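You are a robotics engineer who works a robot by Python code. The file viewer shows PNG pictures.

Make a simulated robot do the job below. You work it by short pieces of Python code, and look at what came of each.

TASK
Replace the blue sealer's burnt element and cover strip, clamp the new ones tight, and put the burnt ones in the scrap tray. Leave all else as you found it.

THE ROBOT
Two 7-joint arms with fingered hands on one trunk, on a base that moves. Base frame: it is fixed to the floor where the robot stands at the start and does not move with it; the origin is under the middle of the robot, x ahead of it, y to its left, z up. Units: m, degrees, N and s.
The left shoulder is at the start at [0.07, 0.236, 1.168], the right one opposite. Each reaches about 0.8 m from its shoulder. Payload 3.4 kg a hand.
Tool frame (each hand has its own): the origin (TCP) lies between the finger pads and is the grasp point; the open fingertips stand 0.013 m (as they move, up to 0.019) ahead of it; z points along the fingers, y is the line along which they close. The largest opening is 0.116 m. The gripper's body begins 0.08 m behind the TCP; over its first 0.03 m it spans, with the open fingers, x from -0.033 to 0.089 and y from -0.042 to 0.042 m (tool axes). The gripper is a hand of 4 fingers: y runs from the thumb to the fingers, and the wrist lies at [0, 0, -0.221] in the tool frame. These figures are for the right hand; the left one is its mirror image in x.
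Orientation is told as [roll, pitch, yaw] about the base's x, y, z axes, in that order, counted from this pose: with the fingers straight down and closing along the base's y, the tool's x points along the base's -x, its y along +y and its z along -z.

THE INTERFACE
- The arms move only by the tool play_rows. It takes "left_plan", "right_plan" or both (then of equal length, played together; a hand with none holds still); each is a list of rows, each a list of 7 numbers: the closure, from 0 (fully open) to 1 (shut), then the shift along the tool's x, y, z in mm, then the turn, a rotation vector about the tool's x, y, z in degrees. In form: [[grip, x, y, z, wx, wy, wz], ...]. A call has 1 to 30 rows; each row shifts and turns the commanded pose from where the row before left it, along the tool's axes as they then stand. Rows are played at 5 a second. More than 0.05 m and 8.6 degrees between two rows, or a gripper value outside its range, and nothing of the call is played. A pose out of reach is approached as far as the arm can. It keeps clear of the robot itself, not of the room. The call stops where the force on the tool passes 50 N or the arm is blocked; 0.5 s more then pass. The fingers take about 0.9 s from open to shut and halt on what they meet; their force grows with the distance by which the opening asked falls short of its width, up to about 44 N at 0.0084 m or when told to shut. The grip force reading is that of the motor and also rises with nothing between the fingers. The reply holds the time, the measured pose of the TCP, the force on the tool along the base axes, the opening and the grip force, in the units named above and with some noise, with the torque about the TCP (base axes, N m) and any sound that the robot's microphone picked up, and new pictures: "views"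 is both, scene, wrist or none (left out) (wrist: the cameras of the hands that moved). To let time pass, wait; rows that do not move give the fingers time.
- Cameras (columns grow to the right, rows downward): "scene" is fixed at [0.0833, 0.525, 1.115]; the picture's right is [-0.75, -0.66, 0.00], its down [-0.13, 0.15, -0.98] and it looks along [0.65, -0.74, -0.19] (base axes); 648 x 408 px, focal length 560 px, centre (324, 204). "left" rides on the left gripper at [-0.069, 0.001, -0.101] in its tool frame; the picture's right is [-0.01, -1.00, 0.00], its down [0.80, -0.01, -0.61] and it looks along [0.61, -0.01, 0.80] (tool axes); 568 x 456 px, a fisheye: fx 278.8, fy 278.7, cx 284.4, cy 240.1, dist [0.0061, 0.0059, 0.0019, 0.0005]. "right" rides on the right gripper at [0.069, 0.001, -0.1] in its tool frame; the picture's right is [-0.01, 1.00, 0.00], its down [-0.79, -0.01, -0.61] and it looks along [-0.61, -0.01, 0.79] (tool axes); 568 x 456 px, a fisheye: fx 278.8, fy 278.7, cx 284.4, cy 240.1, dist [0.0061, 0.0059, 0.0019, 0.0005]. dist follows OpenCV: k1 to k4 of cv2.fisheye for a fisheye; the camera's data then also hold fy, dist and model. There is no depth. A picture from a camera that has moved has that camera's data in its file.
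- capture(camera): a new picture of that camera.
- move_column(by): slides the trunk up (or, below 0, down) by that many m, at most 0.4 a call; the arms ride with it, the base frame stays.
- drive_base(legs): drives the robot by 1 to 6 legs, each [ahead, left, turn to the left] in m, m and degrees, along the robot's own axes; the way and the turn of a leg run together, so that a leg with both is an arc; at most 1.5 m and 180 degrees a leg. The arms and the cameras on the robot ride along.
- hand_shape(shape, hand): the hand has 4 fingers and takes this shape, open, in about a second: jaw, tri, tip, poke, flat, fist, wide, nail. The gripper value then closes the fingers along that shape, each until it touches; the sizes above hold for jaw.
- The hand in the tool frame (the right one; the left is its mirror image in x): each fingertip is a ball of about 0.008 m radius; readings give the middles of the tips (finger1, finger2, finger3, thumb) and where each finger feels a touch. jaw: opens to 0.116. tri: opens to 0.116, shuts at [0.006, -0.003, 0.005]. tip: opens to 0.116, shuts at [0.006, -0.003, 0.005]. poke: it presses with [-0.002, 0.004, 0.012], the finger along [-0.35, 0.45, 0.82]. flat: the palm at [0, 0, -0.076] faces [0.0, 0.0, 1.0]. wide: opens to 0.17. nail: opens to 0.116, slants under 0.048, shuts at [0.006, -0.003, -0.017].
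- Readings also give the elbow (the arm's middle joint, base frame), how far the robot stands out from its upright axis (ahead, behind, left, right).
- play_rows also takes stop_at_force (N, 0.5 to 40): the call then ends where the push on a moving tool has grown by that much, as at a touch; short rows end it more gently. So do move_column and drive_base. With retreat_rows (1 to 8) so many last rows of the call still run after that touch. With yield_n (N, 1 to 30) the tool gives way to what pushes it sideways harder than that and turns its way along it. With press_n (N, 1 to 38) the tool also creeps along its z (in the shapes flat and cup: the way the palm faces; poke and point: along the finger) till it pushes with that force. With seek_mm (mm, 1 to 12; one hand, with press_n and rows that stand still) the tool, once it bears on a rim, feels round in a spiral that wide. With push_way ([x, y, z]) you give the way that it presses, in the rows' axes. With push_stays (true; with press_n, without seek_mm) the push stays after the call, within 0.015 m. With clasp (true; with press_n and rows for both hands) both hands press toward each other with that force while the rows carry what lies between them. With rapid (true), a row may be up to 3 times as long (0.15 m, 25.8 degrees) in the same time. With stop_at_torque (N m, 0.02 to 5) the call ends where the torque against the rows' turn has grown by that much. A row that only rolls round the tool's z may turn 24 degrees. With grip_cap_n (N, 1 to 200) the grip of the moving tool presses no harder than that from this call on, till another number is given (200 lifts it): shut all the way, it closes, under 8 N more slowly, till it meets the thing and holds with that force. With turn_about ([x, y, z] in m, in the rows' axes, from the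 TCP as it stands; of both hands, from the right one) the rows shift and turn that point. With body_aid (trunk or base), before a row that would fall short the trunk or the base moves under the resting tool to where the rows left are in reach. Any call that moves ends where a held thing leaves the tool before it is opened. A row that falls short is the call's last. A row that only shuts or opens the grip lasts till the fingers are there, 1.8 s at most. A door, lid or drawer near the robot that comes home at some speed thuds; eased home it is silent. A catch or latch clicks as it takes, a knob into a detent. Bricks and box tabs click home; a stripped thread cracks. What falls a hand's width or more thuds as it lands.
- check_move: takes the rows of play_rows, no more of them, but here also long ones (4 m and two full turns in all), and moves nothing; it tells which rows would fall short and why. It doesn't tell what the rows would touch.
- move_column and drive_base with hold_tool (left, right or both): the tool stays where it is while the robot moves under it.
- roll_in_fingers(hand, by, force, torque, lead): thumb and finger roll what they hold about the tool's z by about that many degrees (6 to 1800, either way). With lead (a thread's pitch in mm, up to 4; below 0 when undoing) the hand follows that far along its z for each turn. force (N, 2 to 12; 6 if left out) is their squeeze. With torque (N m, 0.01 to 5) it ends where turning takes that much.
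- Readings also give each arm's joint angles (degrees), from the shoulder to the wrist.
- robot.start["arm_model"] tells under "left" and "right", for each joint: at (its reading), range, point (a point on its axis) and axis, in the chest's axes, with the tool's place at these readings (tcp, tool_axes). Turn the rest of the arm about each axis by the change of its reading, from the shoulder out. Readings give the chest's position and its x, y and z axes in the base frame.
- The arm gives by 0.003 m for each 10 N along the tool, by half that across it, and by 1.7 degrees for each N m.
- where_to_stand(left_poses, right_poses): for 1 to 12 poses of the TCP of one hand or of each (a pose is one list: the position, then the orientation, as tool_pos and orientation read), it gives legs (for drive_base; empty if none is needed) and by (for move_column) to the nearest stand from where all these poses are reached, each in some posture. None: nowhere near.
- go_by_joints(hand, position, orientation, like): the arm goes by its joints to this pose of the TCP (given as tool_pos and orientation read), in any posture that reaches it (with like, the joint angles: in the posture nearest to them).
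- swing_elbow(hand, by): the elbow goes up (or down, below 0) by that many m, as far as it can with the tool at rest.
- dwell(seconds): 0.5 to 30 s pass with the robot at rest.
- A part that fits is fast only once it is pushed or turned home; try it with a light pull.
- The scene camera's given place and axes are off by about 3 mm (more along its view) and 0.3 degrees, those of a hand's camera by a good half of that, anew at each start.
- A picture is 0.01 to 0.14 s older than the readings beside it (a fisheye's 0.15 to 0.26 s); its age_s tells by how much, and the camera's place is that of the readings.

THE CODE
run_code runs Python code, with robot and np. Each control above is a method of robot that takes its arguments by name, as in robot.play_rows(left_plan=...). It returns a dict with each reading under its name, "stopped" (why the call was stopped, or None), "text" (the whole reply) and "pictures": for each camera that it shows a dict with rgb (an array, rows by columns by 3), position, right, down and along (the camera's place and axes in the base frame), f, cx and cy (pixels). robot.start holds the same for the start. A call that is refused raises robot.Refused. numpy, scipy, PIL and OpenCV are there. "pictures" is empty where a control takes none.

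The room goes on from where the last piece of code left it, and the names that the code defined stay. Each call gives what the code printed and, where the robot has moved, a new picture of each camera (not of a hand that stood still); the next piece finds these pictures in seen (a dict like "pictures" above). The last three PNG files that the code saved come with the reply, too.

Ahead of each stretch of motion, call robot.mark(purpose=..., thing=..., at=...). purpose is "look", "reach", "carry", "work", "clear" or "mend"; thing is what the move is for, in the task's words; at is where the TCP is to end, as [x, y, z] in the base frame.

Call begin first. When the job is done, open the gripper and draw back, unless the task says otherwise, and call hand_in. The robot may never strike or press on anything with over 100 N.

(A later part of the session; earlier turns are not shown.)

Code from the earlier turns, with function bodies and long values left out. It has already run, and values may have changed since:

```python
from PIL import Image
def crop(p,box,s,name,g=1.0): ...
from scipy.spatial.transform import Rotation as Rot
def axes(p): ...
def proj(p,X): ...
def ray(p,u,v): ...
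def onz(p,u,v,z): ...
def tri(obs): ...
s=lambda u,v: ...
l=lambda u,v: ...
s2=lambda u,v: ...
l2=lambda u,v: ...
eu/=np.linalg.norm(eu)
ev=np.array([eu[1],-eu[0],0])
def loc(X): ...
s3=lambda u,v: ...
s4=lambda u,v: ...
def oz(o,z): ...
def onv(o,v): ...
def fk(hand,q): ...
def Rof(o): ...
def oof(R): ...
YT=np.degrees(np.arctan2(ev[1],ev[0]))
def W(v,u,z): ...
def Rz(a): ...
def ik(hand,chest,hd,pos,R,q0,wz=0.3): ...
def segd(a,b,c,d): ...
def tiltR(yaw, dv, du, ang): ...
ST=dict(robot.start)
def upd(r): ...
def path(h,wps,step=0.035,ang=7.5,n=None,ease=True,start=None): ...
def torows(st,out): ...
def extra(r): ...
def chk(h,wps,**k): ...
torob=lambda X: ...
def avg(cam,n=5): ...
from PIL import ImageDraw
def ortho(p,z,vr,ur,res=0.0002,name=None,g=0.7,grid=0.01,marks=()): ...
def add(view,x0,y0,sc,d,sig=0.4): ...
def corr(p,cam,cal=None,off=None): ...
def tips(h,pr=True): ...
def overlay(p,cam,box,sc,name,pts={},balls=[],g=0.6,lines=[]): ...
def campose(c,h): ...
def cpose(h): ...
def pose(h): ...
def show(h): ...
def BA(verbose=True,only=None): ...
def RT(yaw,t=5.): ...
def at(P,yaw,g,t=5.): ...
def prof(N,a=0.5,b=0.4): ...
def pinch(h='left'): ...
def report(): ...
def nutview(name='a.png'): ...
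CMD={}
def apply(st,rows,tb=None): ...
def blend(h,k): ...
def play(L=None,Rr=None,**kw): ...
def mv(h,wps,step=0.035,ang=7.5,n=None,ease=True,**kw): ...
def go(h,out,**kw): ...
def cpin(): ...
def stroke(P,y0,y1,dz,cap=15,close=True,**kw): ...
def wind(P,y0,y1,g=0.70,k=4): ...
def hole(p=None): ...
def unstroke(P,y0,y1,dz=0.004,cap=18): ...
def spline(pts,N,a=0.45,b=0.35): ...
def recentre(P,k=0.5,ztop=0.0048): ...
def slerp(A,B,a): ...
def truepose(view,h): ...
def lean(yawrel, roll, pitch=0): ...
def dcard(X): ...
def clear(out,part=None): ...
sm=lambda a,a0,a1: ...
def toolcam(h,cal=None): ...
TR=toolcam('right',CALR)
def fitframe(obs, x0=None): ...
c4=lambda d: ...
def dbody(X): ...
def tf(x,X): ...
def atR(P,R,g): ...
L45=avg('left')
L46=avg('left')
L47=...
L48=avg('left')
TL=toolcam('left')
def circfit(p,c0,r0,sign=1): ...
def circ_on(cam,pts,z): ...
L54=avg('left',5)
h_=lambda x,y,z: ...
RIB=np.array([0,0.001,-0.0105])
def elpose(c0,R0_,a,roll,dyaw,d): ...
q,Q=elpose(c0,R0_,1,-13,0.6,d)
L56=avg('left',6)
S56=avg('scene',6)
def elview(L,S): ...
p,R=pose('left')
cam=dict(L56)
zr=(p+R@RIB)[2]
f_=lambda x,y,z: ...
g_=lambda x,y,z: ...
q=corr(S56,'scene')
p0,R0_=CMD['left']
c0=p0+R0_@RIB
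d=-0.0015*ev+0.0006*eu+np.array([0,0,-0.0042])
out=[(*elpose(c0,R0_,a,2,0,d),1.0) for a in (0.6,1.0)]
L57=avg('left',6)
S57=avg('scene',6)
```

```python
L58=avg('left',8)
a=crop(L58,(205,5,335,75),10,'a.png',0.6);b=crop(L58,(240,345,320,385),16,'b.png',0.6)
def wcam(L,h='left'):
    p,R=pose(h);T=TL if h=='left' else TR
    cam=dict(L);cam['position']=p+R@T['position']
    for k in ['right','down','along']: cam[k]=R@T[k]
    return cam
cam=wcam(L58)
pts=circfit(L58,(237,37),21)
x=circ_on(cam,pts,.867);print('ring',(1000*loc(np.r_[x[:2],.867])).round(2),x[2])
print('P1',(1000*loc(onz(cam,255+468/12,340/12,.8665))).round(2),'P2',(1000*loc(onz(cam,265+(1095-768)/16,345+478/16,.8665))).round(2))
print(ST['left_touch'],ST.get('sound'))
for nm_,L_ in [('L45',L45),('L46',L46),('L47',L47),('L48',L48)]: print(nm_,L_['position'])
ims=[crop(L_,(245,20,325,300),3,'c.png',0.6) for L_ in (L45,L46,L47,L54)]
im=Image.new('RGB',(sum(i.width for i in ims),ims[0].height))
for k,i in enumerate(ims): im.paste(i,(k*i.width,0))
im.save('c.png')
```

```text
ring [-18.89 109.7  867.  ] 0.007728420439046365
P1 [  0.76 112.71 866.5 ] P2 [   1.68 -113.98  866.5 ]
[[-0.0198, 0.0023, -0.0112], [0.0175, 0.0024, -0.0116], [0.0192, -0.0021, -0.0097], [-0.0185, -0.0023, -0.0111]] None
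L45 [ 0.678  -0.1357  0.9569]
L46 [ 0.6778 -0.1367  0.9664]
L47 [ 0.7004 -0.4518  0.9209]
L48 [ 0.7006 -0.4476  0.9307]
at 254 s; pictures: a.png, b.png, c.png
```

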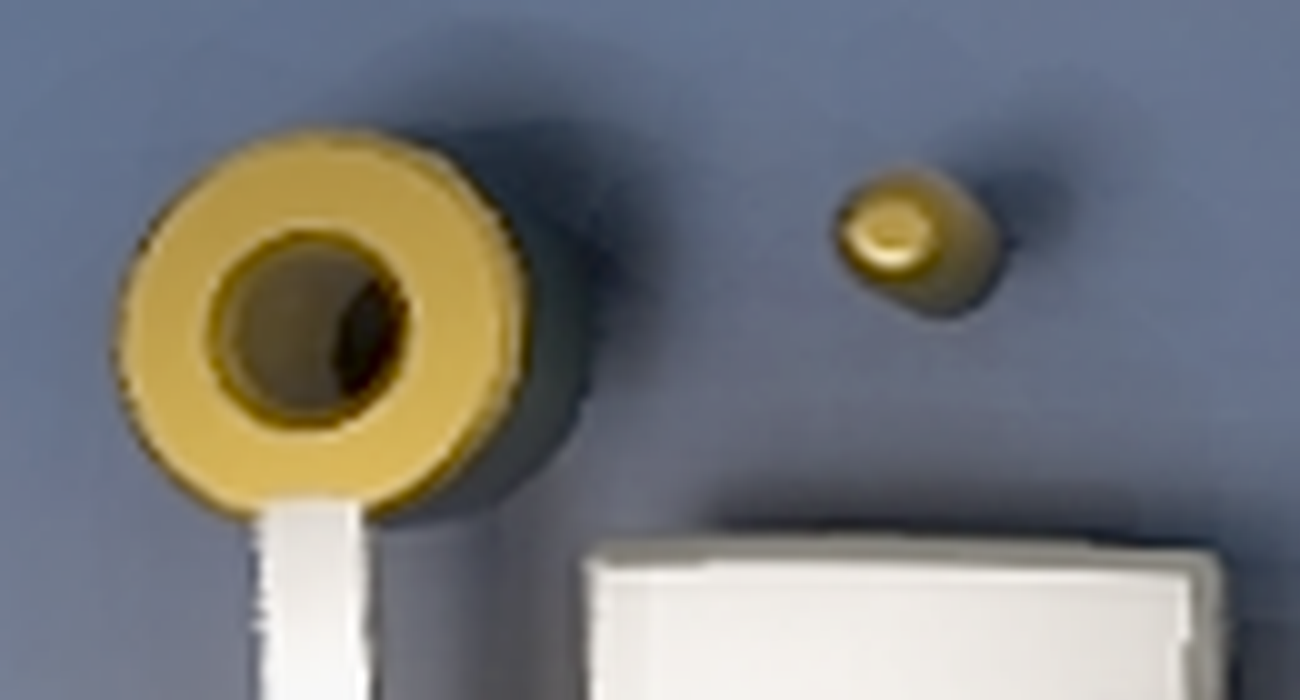

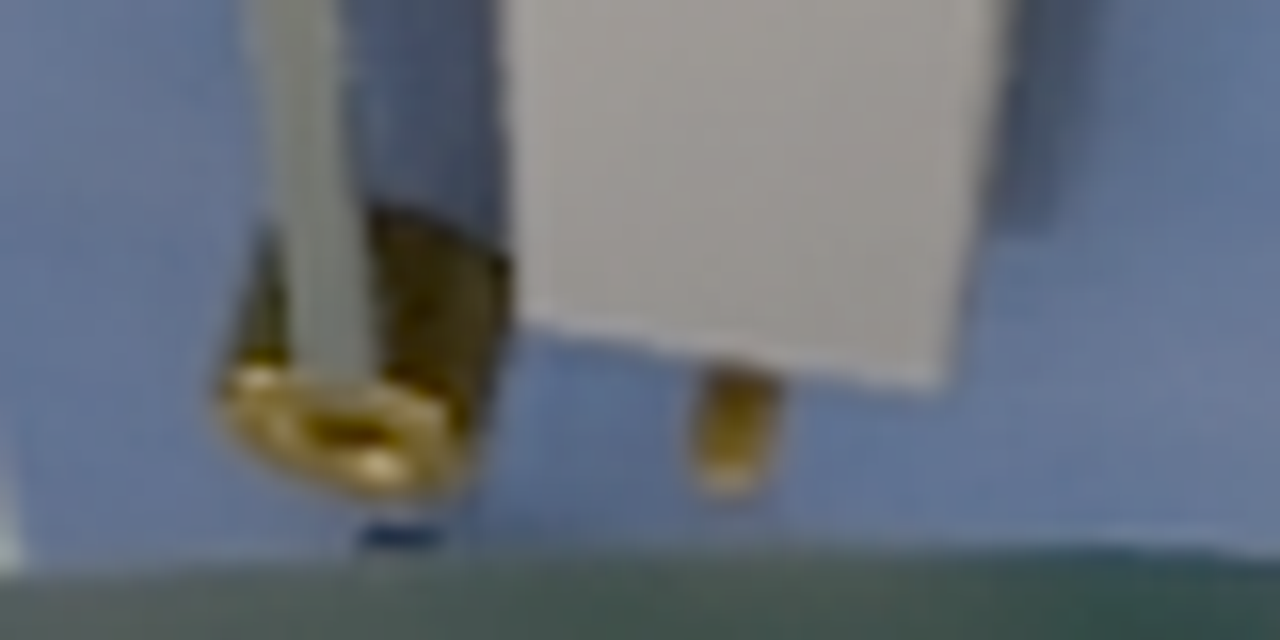

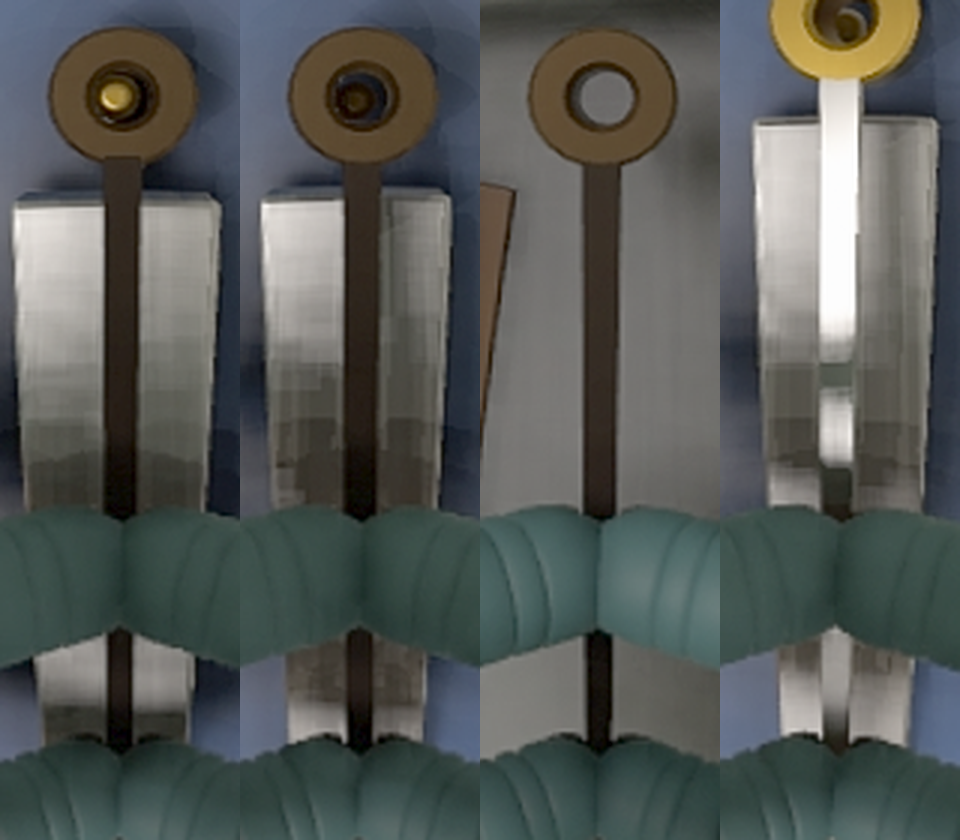

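```python
e1=onz(cam,*(np.array([205,5])+np.array([312,330])/10),.867);e2=onz(cam,240+345/16,345+432/16,.867)
print((1000*loc(e1)).round(1),(1000*loc(e2)).round(1),np.linalg.norm(e1-e2))
rb=[onz(cam,240+333/16,345+330/16,.867),onz(cam,205+315/10,5+650/10,.867)];print([(1000*loc(x)).round(1) for x in rb])
dl=loc(rb[1])-loc(rb[0]);ang=np.degrees(np.arctan2(-dl[0],dl[1]));print('yaw off',ang)
p,R=pose('left');p0,R0_=CMD['left'];err=p0-p
dirn=(rb[1]-rb[0])/np.linalg.norm(rb[1]-rb[0])
c=rb[1]-dirn*((rb[1]-e1)@dirn)*0-dirn*(loc(rb[1])[1]-0.0295)
tg=c.copy();tg[2]=.8625
RG=Rof([0,0,YT+90+ang])
print((1000*loc(tg)).round(1),(1000*err).round(1))
robot.mark(purpose="mend",thing="new element",at=[float(x) for x in tg])
out=[(p0+(tg-p0)*a+np.array([0,0,0.002*np.sin(np.pi*a)]),slerp(R0_,RG,a),0.92) for a in prof(4,0.6,0.5)]
r=go('left',out)
L59=avg('left',6)
def ribview(L,name='a.png'):
    t,w=tips('left',False)
    crop(L,(185,0,385,390),3,name,0.6)
ribview(L59)
cam=wcam(L59);pts=circfit(L59,(287,24),23);x=circ_on(TL,pts,-(0.867-pose('left')[0][2]));print((1000*x).round(2))
```

```text
[-19.2 109.8 867. ] [ -18.4 -115.8  867. ] 0.22565580436780835
[array([ -18.4, -103.7,  867. ]), array([-19.4,  97.9, 867. ])]
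yaw off 0.2710058919347969
[-19.   29.5 862.5] [ 0.8  0.7 -0.4]
left loc [-18.4  30.  863.2] rd [-20.6  28.8 863.8] ori [-0.23  0.17 70.65] F [-0.2, -0.5, 0.1] T [0.0, -0.03, 0.02] gap 0.0086 gf 0.1 elb [-0.12  0.32  1.06] q [45.5, 58.8, -59.2, 128.5, -112.6, 96.0, 77.8]
   meas-cmd [0.6 0.5 0.7]
  > left joints allow a turn about the tool's z of: [250.0, -100.0]
[-79.69   0.25   7.55]
at 256 s; pictures: scene, left, a.png
```

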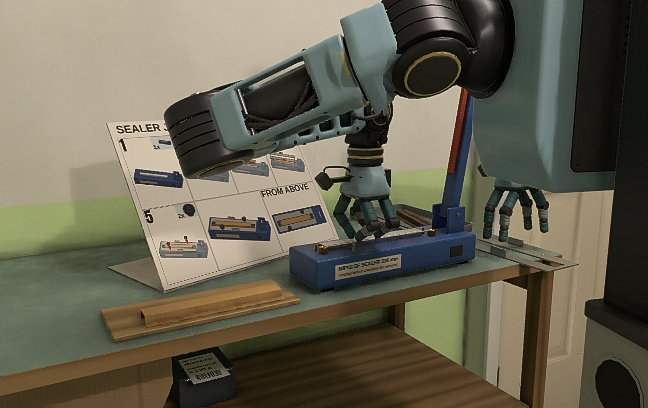

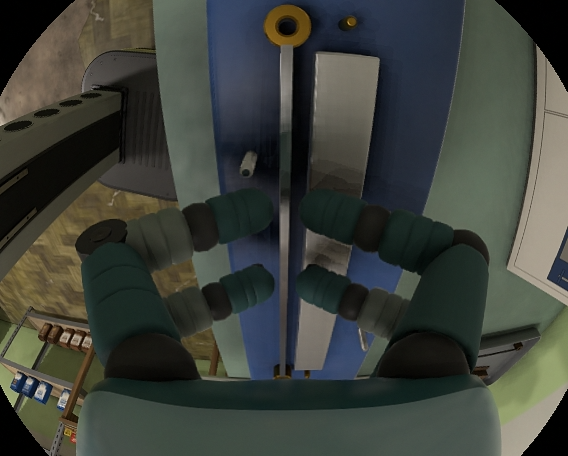

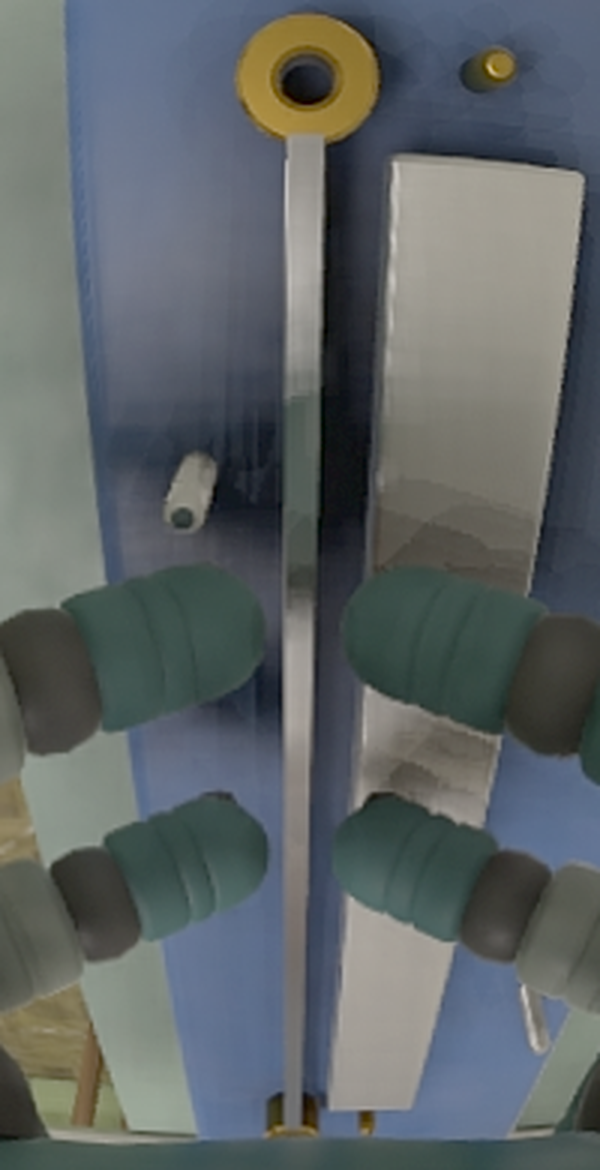

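```python
p0,R0_=CMD['left']
robot.mark(purpose="mend",thing="new element",at=[float(x) for x in p0+[0,0,-.007]])
out=[(p0+[0,0,-z_]-0.0004*ev,R0_,0.92) for z_ in (0.003,0.005,0.006,0.007,0.008)]
r=go('left',out,stop_at_force=1.5)
tips('left');print(r.get('left_touch'))
L60=avg('left',6);ribview(L60)
pts=circfit(L60,(287.5,25),25);x=circ_on(TL,pts,-0.0105);print((1000*x).round(2))
```

```text
left loc [-20.4  30.7 856.2] rd [-20.1  29.  857. ] ori [-0.04  0.17 70.65] F [-0.3, 0.0, 0.8] T [0.0, 0.04, 0.01] gap 0.009 gf 0.0 elb [-0.11  0.32  1.06] q [44.8, 58.8, -59.7, 128.4, -113.5, 95.3, 77.8]
   meas-cmd [-1.1  1.1  1.5]
STOPPED stopped in row 5 (left hand): the force on the tool changed by as much as was asked; the commanded pose now lies on the row's line, as far along as the tool got
  > left_touch: [-, -, [0.0142, -0.0112, -0.0093], [-0.0143, -0.0113, -0.0092]]
  > left joints allow a turn about the tool's z of: [250.0, -100.0]
  > stopped in row 5 (left hand): the force on the tool changed by as much as was asked; the commanded pose now lies on the row's line, as far along as the tool got
tips tool [[-18.7, 11.7, -16.6], [18.7, 12.8, -16.7], [19.2, -12.4, -17.0], [-18.8, -12.3, -17.1]] 
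 loc [[-32.2, 49.4, 872.7], [-33.1, 11.9, 872.9], [-7.9, 11.6, 873.3], [-8.2, 49.6, 873.2]]
[None, None, [0.0142, -0.0112, -0.0093], [-0.0143, -0.0113, -0.0092]]
[-79.27   0.04   6.07]
at 257 s; pictures: scene, left, a.png
```

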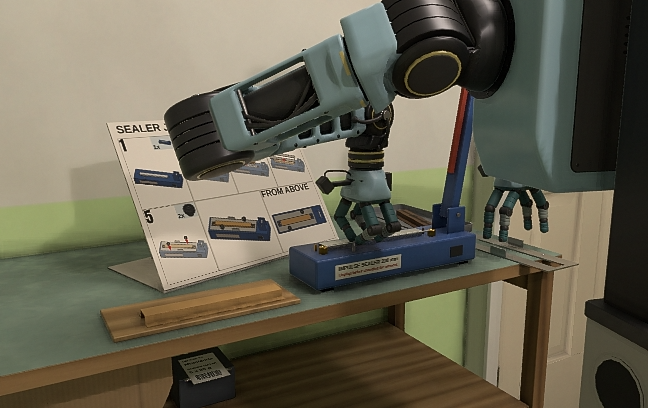

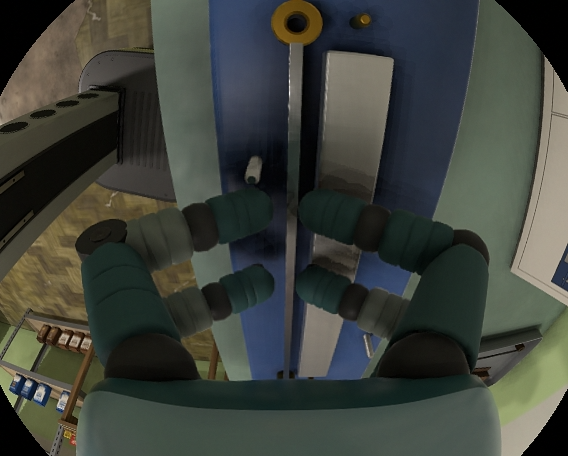

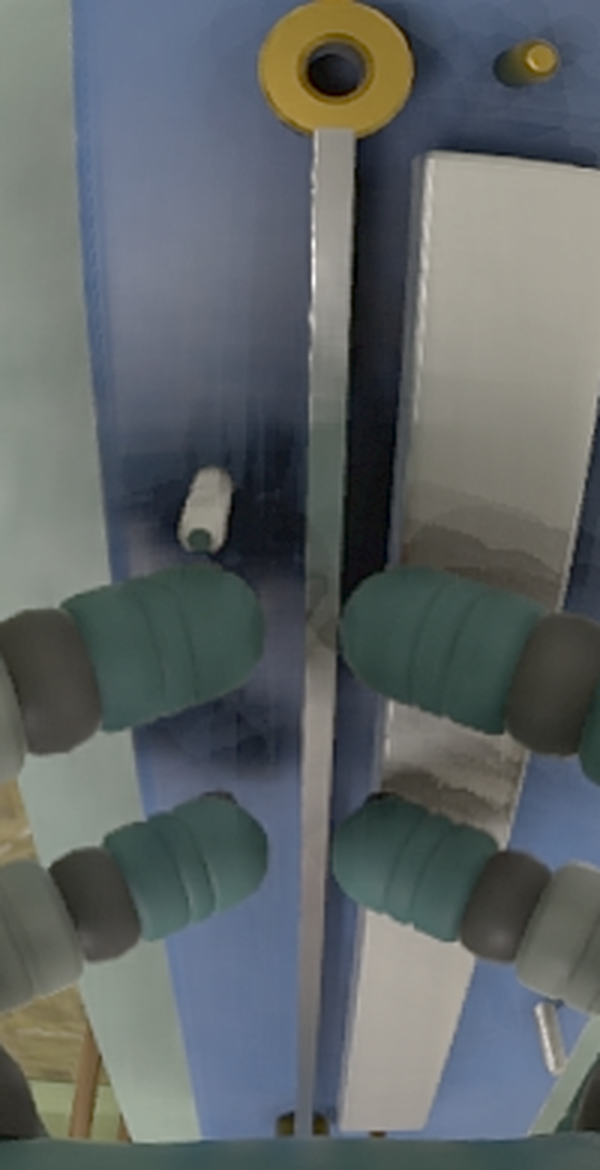

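```python
p0,R0_=CMD['left']
q=p0+0.0024*ev+0.0003*eu*0
r=go('left',[(q,R0_,0.92),(q,R0_,1.0),(q,R0_,1.0),(q,R0_,1.0)],grip_cap_n=5)
tips('left');print(r.get('left_touch'))
L61=avg('left',6);ribview(L61)
pts=circfit(L61,(288,24),25);x=circ_on(TL,pts,-0.0105);print((1000*x).round(2))
crop(L61,(255,255,315,305),14,'b.png',0.5)
```

```text
left loc [-17.2  29.8 856.9] rd [-18.4  28.1 856.4] ori [-0.1   0.28 70.67] F [-0.1, 0.1, 0.3] T [-0.01, 0.01, 0.01] gap 0.0001 gf 5.0 elb [-0.11  0.32  1.06] q [45.0, 58.5, -59.7, 127.8, -113.4, 95.4, 77.4]
   meas-cmd [ 0.7 -0.9  0.7]
  > left joints allow a turn about the tool's z of: [250.0, -100.0]
tips tool [[-18.0, 6.6, -17.6], [18.9, 6.1, -18.3], [19.4, -6.2, -17.9], [-19.7, -6.7, -17.7]] 
 loc [[-24.0, 47.8, 874.4], [-23.2, 10.9, 875.3], [-10.9, 10.5, 874.9], [-10.7, 49.6, 874.5]]
None
[-80.11   0.18   7.57]
at 258 s; pictures: scene, left, a.png, b.png
```

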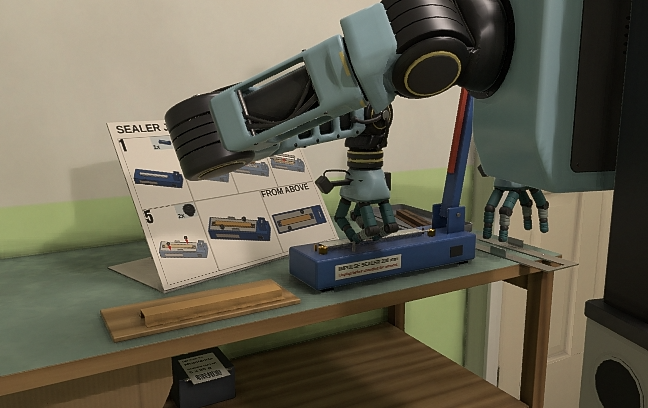

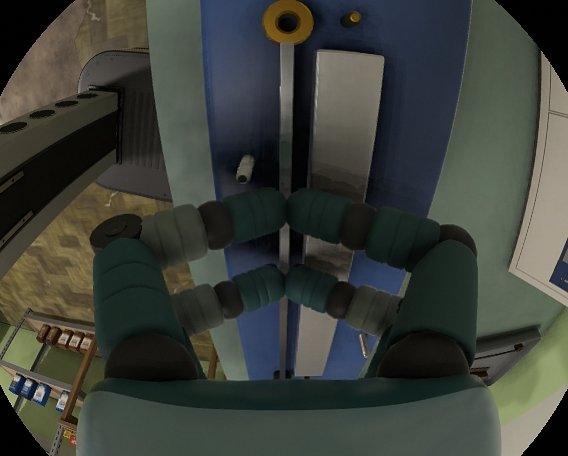

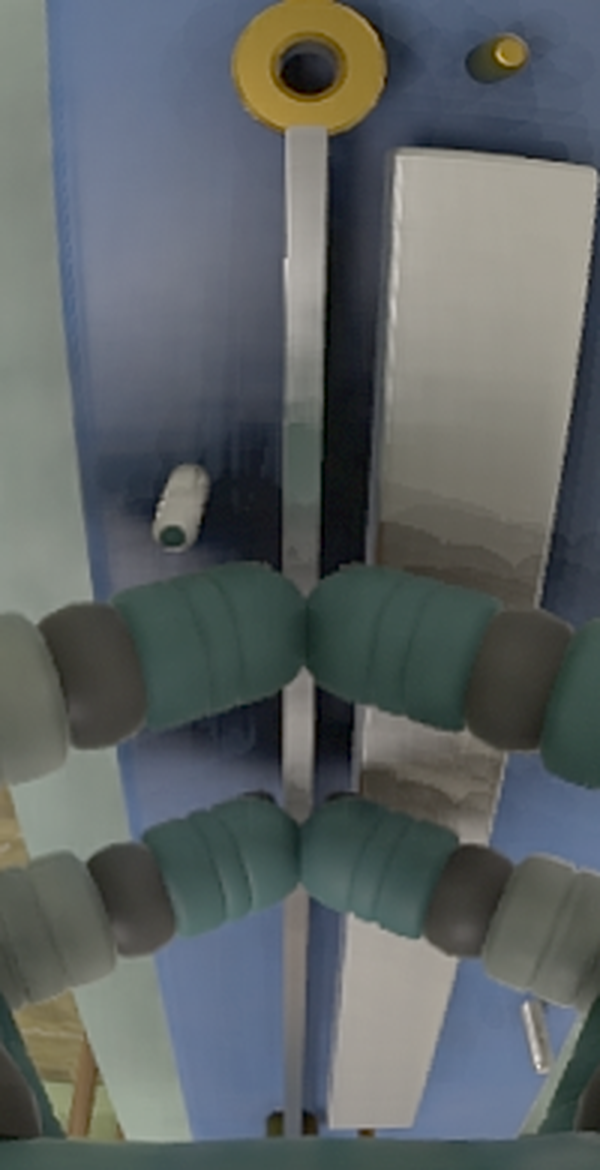

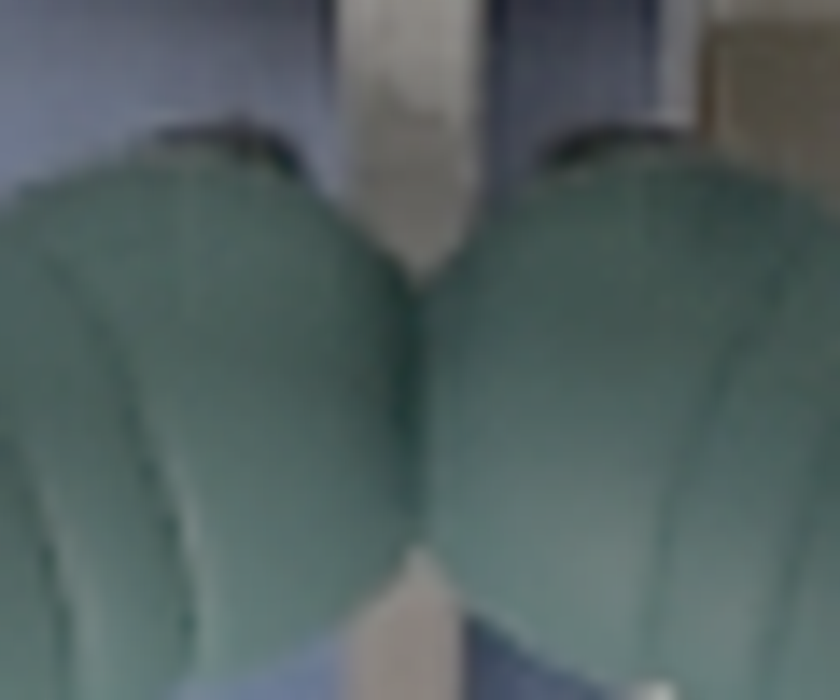

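```python
names=['L45','L46','L47','L52','L53','L54','L56','L57','L61']
ims=[crop(globals()[n_],(265,255,305,285),11,'c.png',0.45) for n_ in names]
w,hh_=ims[0].size
im=Image.new('RGB',(w*3,hh_*3))
for k,i in enumerate(ims):
    ImageDraw.Draw(i).text((5,5),names[k],fill=(255,0,0));im.paste(i,((k%3)*w,(k//3)*hh_))
im.save('c.png')
print(r['text'])
```

```text
clock: 258.3
left_tool_pos: [0.6309, -0.2078, 0.8564]
left_orientation: [-0.2, 0.1, 70.7]
left_contact_force: [-0.1, 0.1, 0.3]
left_mean force: [0.03, -0.13, 0.07]
left_ft_torque: [-0.01, 0.01, 0.01]
left_finger_gap: 0.0001
left_grasp_force: 5.0
left_shape: nail
left_fingertips: [[-0.018, 0.0066, -0.0176], [0.0189, 0.0061, -0.0183], [0.0194, -0.0062, -0.0179], [-0.0197, -0.0067, -0.0177]]
left_joint angles: [45.0, 58.5, -59.7, 127.8, -113.4, 95.4, 77.4]
left_elbow: [0.6391, 0.0984, 1.0594]
right_tool_pos: [0.4955, -0.5142, 0.849]
right_orientation: [-0.2, -3.7, 164.9]
right_contact_force: [0.3, 0.6, -0.6]
right_mean force: [0.16, -0.17, -0.2]
right_ft_torque: [0.03, -0.01, -0.02]
right_finger_gap: 0.1069
right_grasp_force: 0.0
right_shape: jaw
right_fingertips: [[0.0195, 0.0614, 0.0051], [-0.0192, 0.0618, 0.0048], [-0.0197, -0.0606, 0.0058], [0.0185, -0.06, 0.005]]
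right_joint angles: [80.4, 39.8, -95.6, 105.3, -97.7, 83.0, -43.4]
right_elbow: [0.2375, -0.6497, 1.1272]
left joints allow a turn about the tool's z of: [250.0, -100.0]
trunk travel left (down, up): [-0.673, 0.267]
robot x, y, heading: [0.2191, -0.1663, -34.6]
stands out: [0.529, 0.263, 0.527, 0.453]
chest position: [0.2201, -0.1646, 1.1668]
chest axes: [[0.8209, -0.5711, -0.0026], [0.5711, 0.8209, -0.0003], [0.0023, -0.0012, 1.0]]
at 258 s; pictures: c.png
```

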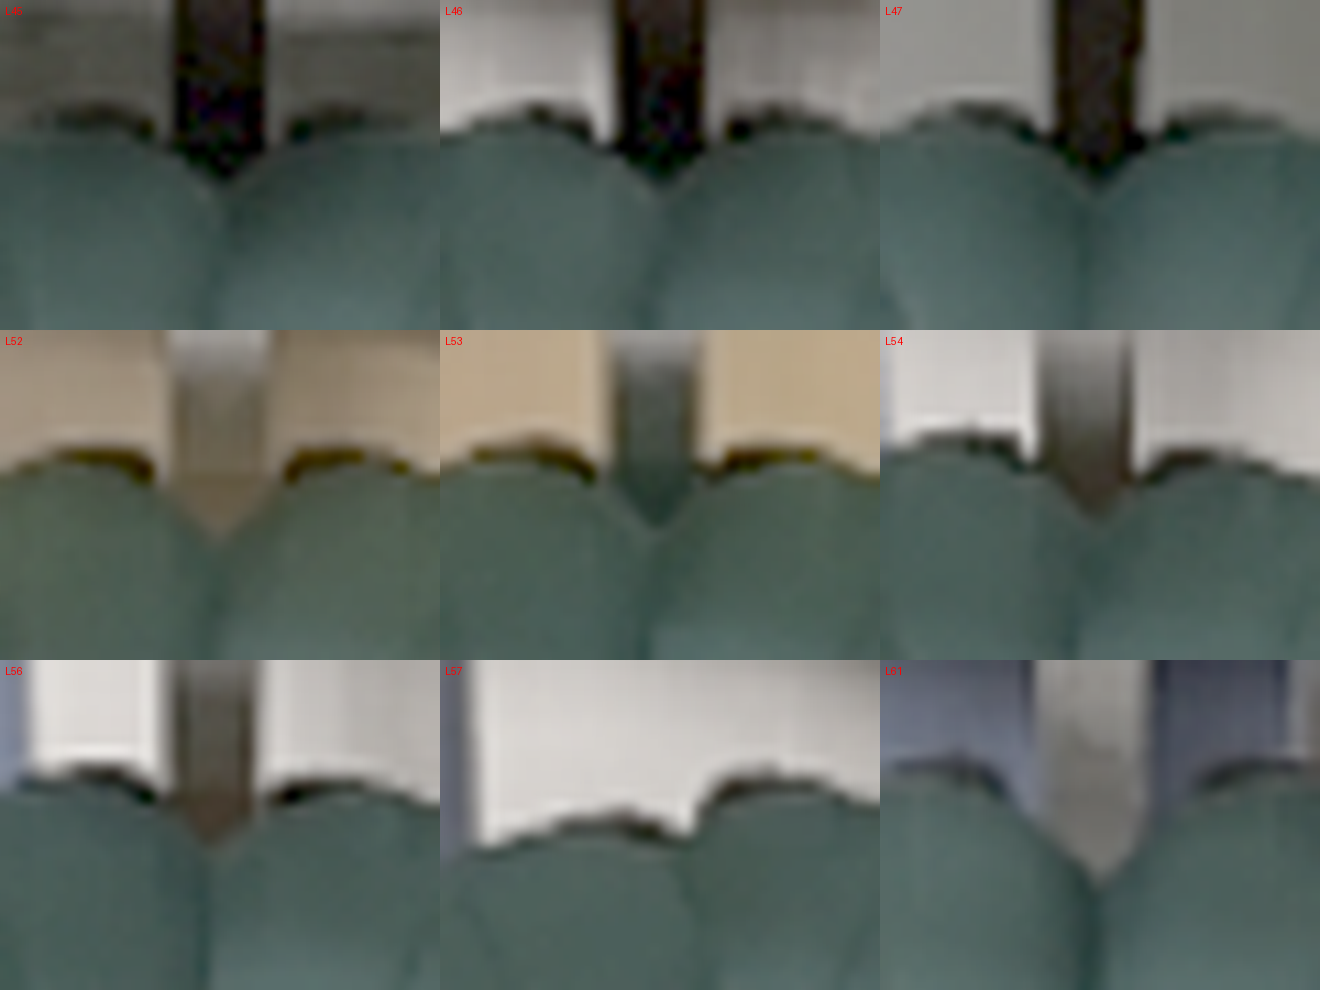

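```python
p0,R0_=CMD['left']
r=go('left',[(p0,R0_,1.0)]*2,grip_cap_n=11)
tips('left');print(r.get('left_touch'))
L62=avg('left',6);ribview(L62)
pts=circfit(L62,(288,22),25);x=circ_on(TL,pts,-0.0105);print((1000*x).round(2))
a=crop(L62,(265,255,305,285),14,'b.png',0.45);b=crop(L62,(335,0,375,30),14,'b.png',0.6);c=crop(L62,(270,360,320,385),14,'b.png',0.6)
im=Image.new('RGB',(a.width+b.width,a.height+c.height));im.paste(a,(0,0));im.paste(b,(a.width,0));im.paste(c,(0,a.height));im.save('b.png')
```

```text
left loc [-17.4  29.8 857.1] rd [-18.5  28.1 856.5] ori [-0.1   0.32 70.68] F [-0.6, 0.4, 0.1] T [-0.04, 0.01, 0.02] gap 0.0001 gf 11.0 elb [-0.11  0.32  1.06] q [45.0, 58.5, -59.6, 127.8, -113.4, 95.4, 77.4]
   meas-cmd [ 0.4 -0.7  0.7]
  > left_touch: [-, [0.0193, 0.0008, -0.0107], [0.0181, -0.0021, -0.0103], -]
  > left joints allow a turn about the tool's z of: [250.0, -100.0]
tips tool [[-19.1, 3.9, -18.5], [18.7, 5.3, -18.1], [19.4, -6.2, -17.9], [-18.6, -6.5, -17.8]] 
 loc [[-21.4, 48.9, 875.5], [-22.5, 11.1, 875.3], [-11.0, 10.5, 875.1], [-11.0, 48.5, 874.8]]
[None, [0.0193, 0.0008, -0.0107], [0.0181, -0.0021, -0.0103], None]
[-80.14  -0.33   7.27]
at 259 s; pictures: scene, a.png, b.png
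```

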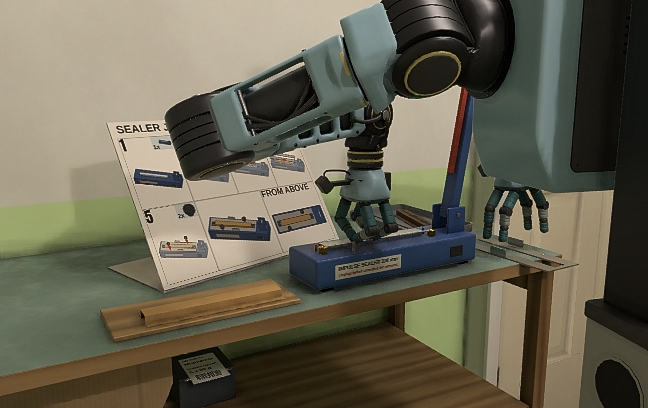

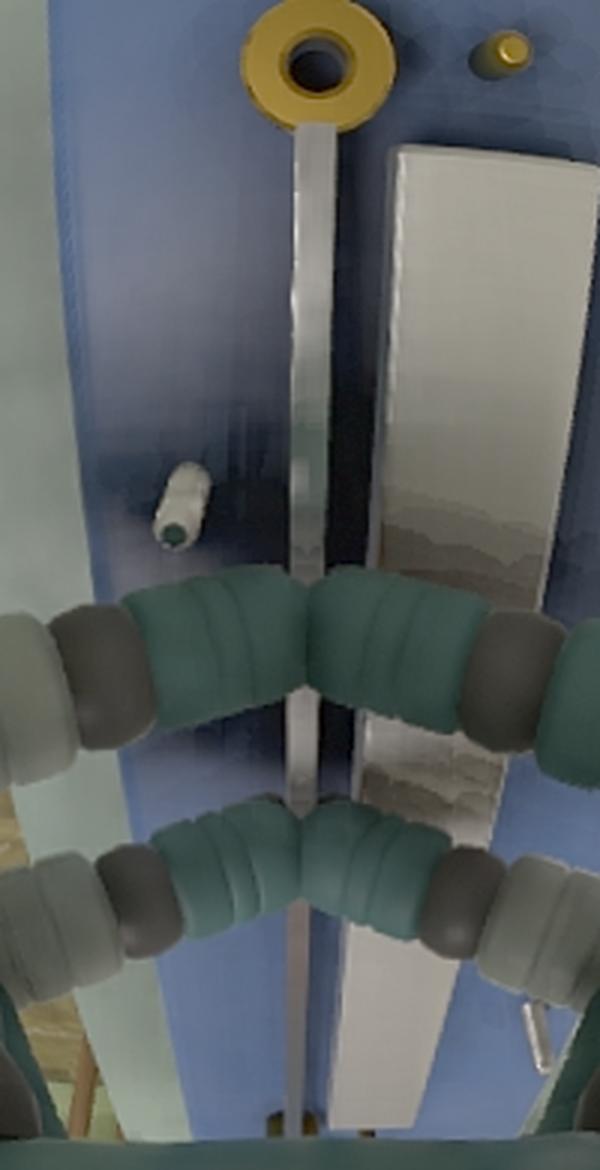

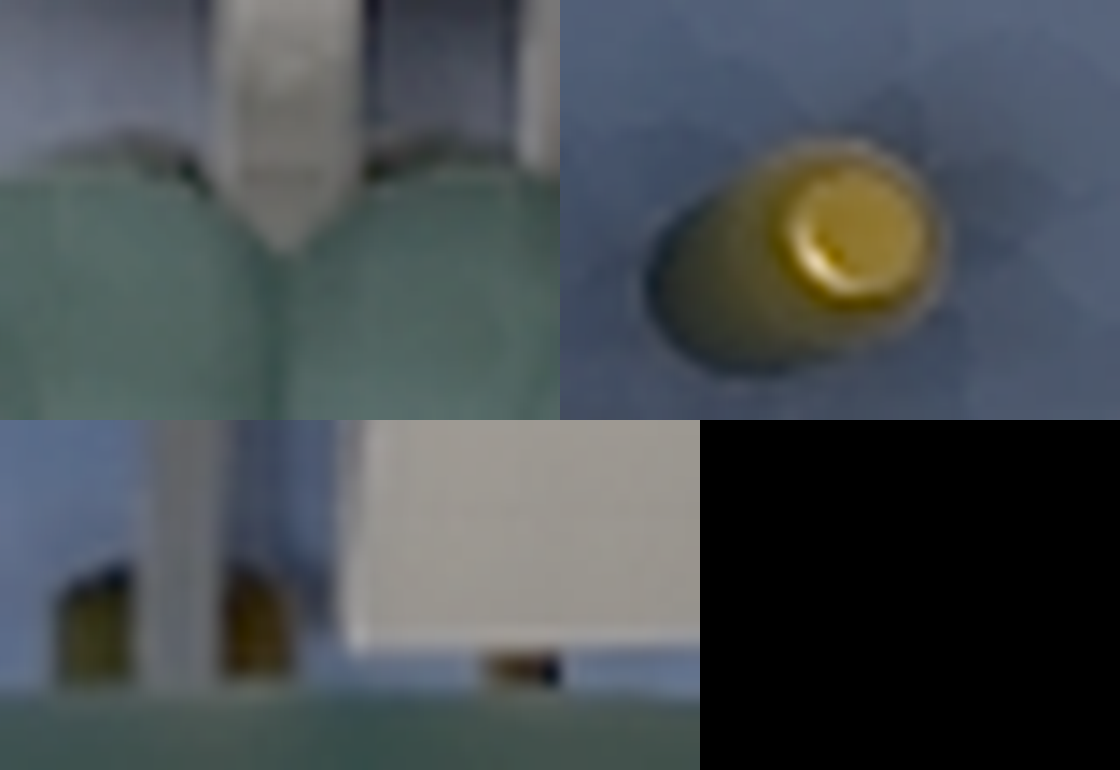

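```python
p,R=pose('left');cam=wcam(L62)
zt=-(0.867-p[2])
n_=onz(TL,185+317/3,63/3,zt);P1t=onz(TL,356.07,17.0,zt+.0005)
fr=onz(TL,282.7,378,zt);fp=onz(TL,307.1,378,zt+.0075)
print(zt,(1000*n_).round(2),(1000*P1t).round(2),(1000*fr).round(2),(1000*fp).round(2))
dn=(P1t-n_)[:2];dfy=fp[1]-(fr[1]+(fr[1]-n_[1])/(fr[0]-n_[0])*(0.1455-fr[0]))
print('near',dn*1000,'far y',dfy*1000)
dy0=dn[1]+(dfy-dn[1])*0.080/0.2256;dyaw=-np.degrees((dfy-dn[1])/0.2256)
print(dy0*1000,dyaw)
p0,R0_=CMD['left']
d=R0_@np.array([dn[0],dy0,0]);d[2]=0
tg=p0+d+[0,0,0.015];Rt=Rz(dyaw)@R0_
print((1000*loc(tg)).round(1))
robot.mark(purpose="mend",thing="new element",at=[float(x) for x in tg-[0,0,.013]])
out=[(p0+d*a+[0,0,z_],slerp(R0_,Rt,a),1.0) for a,z_ in [(0,.004),(0.05,.011),(0.4,.016),(0.85,.016),(1,.015)]]
r=go('left',out,grip_cap_n=12)
tips('left');print(r.get('left_touch'))
L63=avg('left',6);S63=avg('scene',6);elview(L63,S63)
crop(L63,(265,255,305,285),14,'b.png',0.45)
```

```text
-0.009928701165385467 [-80.59  -0.41  -9.93] [-83.44 -19.7   -9.43] [127.73   0.96  -9.93] [144.81 -18.81  -2.43]
near [ -2.8411 -19.291 ] far y -19.886437952913084
-19.502146917543456 0.15122427494088161
[  1.8  33.3 871.5]
left loc [  3.   32.9 872. ] rd [  2.3  31.1 871.1] ori [ 0.02  0.21 70.7 ] F [-0.4, 0.2, 0.0] T [0.03, -0.04, -0.01] gap 0.0001 gf 12.0 elb [-0.11  0.32  1.07] q [47.3, 58.0, -57.9, 124.9, -110.8, 97.0, 74.7]
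   meas-cmd [ 1.2 -0.4  0.5]
  > left_touch: [-, [0.0196, 0.0013, -0.0117], [0.0185, -0.0022, -0.0106], -]
  > left joints allow a turn about the tool's z of: [250.0, -100.0]
tips tool [[-19.1, 3.9, -18.5], [18.7, 5.3, -18.1], [19.4, -6.2, -17.9], [-18.6, -6.5, -17.8]] 
 loc [[-1.1, 52.0, 890.5], [-2.2, 14.2, 890.2], [9.4, 13.6, 890.0], [9.3, 51.6, 889.8]]
[None, [0.0196, 0.0013, -0.0117], [0.0185, -0.0022, -0.0106], None]
at 261 s; pictures: scene, left, a.png, c.png, b.png
```

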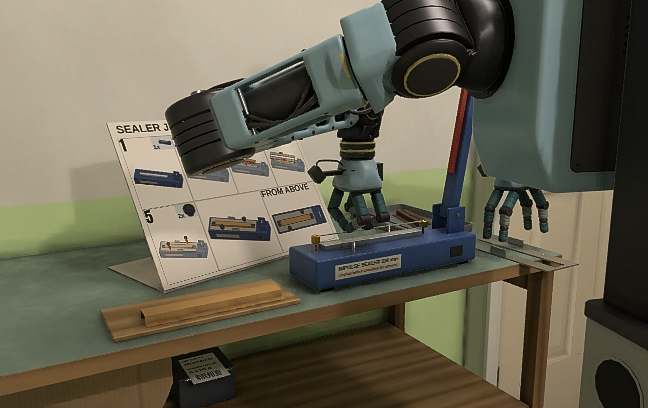

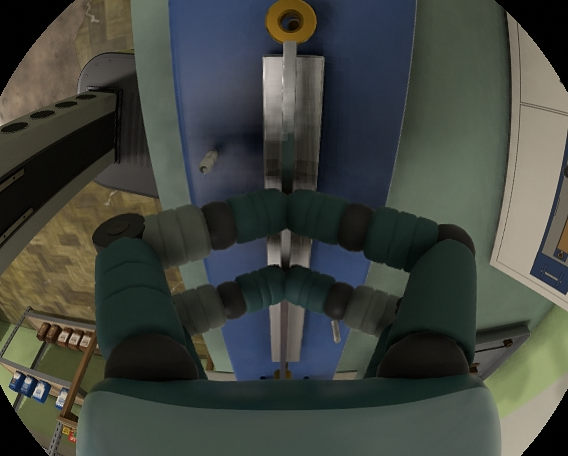

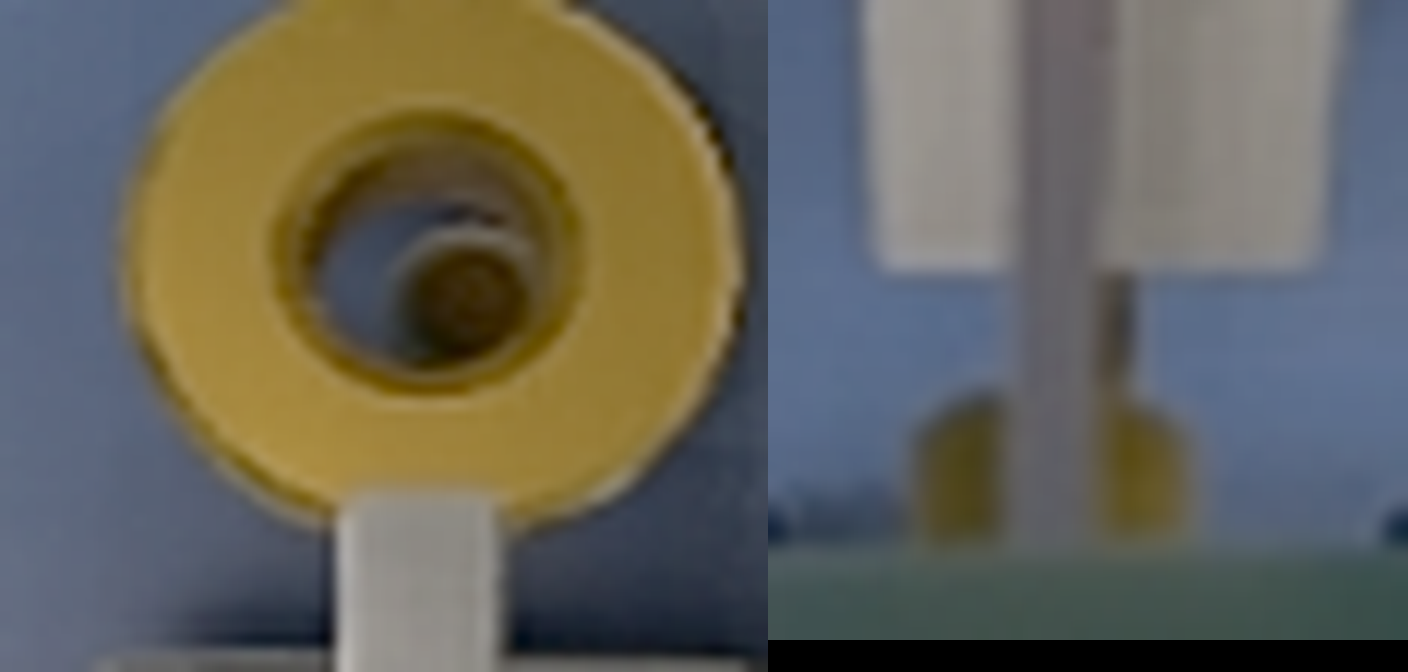

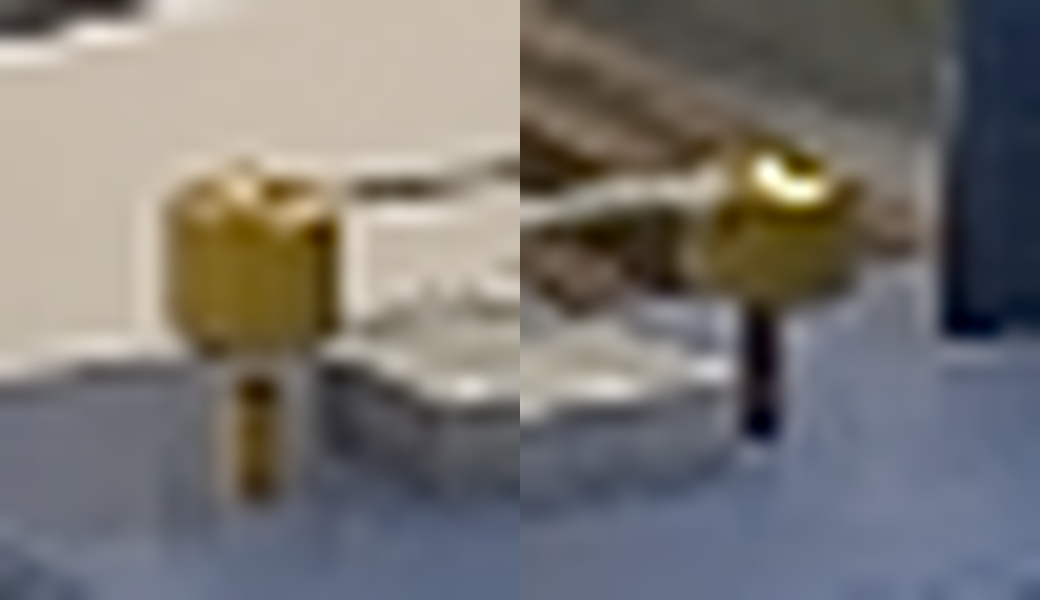

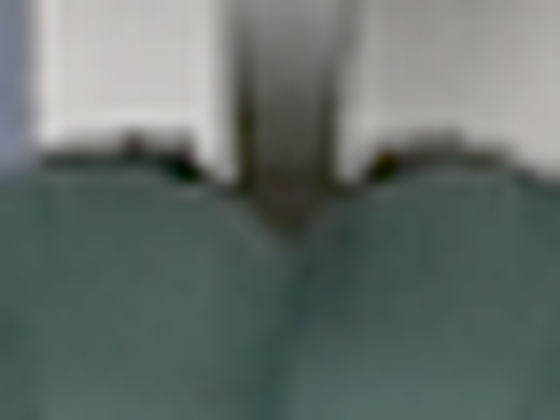

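```python
p0,R0_=CMD['left']
d=0.0018*ev+0.0005*eu+np.array([0,0,-0.0015])
r=go('left',[(p0+d,Rz(0.28)@R0_,1.0)])
print(r.get('left_touch'))
L64=avg('left',6);S64=avg('scene',6);elview(L64,S64)
```

```text
left loc [  2.4  33.7 871. ] rd [  3.5  33.1 871.3] ori [ 0.04  0.13 70.98] F [0.2, 0.4, -0.3] T [0.03, 0.01, -0.01] gap 0.0001 gf 12.1 elb [-0.11  0.32  1.06] q [47.3, 58.1, -57.9, 124.3, -110.9, 96.8, 74.5]
   meas-cmd [-1.5 -0.   0.9]
  > left_touch: [-, [0.0189, 0.0013, -0.0115], [0.0187, -0.0022, -0.011], -]
  > left joints allow a turn about the tool's z of: [250.0, -100.0]
[None, [0.0189, 0.0013, -0.0115], [0.0187, -0.0022, -0.011], None]
at 262 s; pictures: scene, left, a.png, c.png
```

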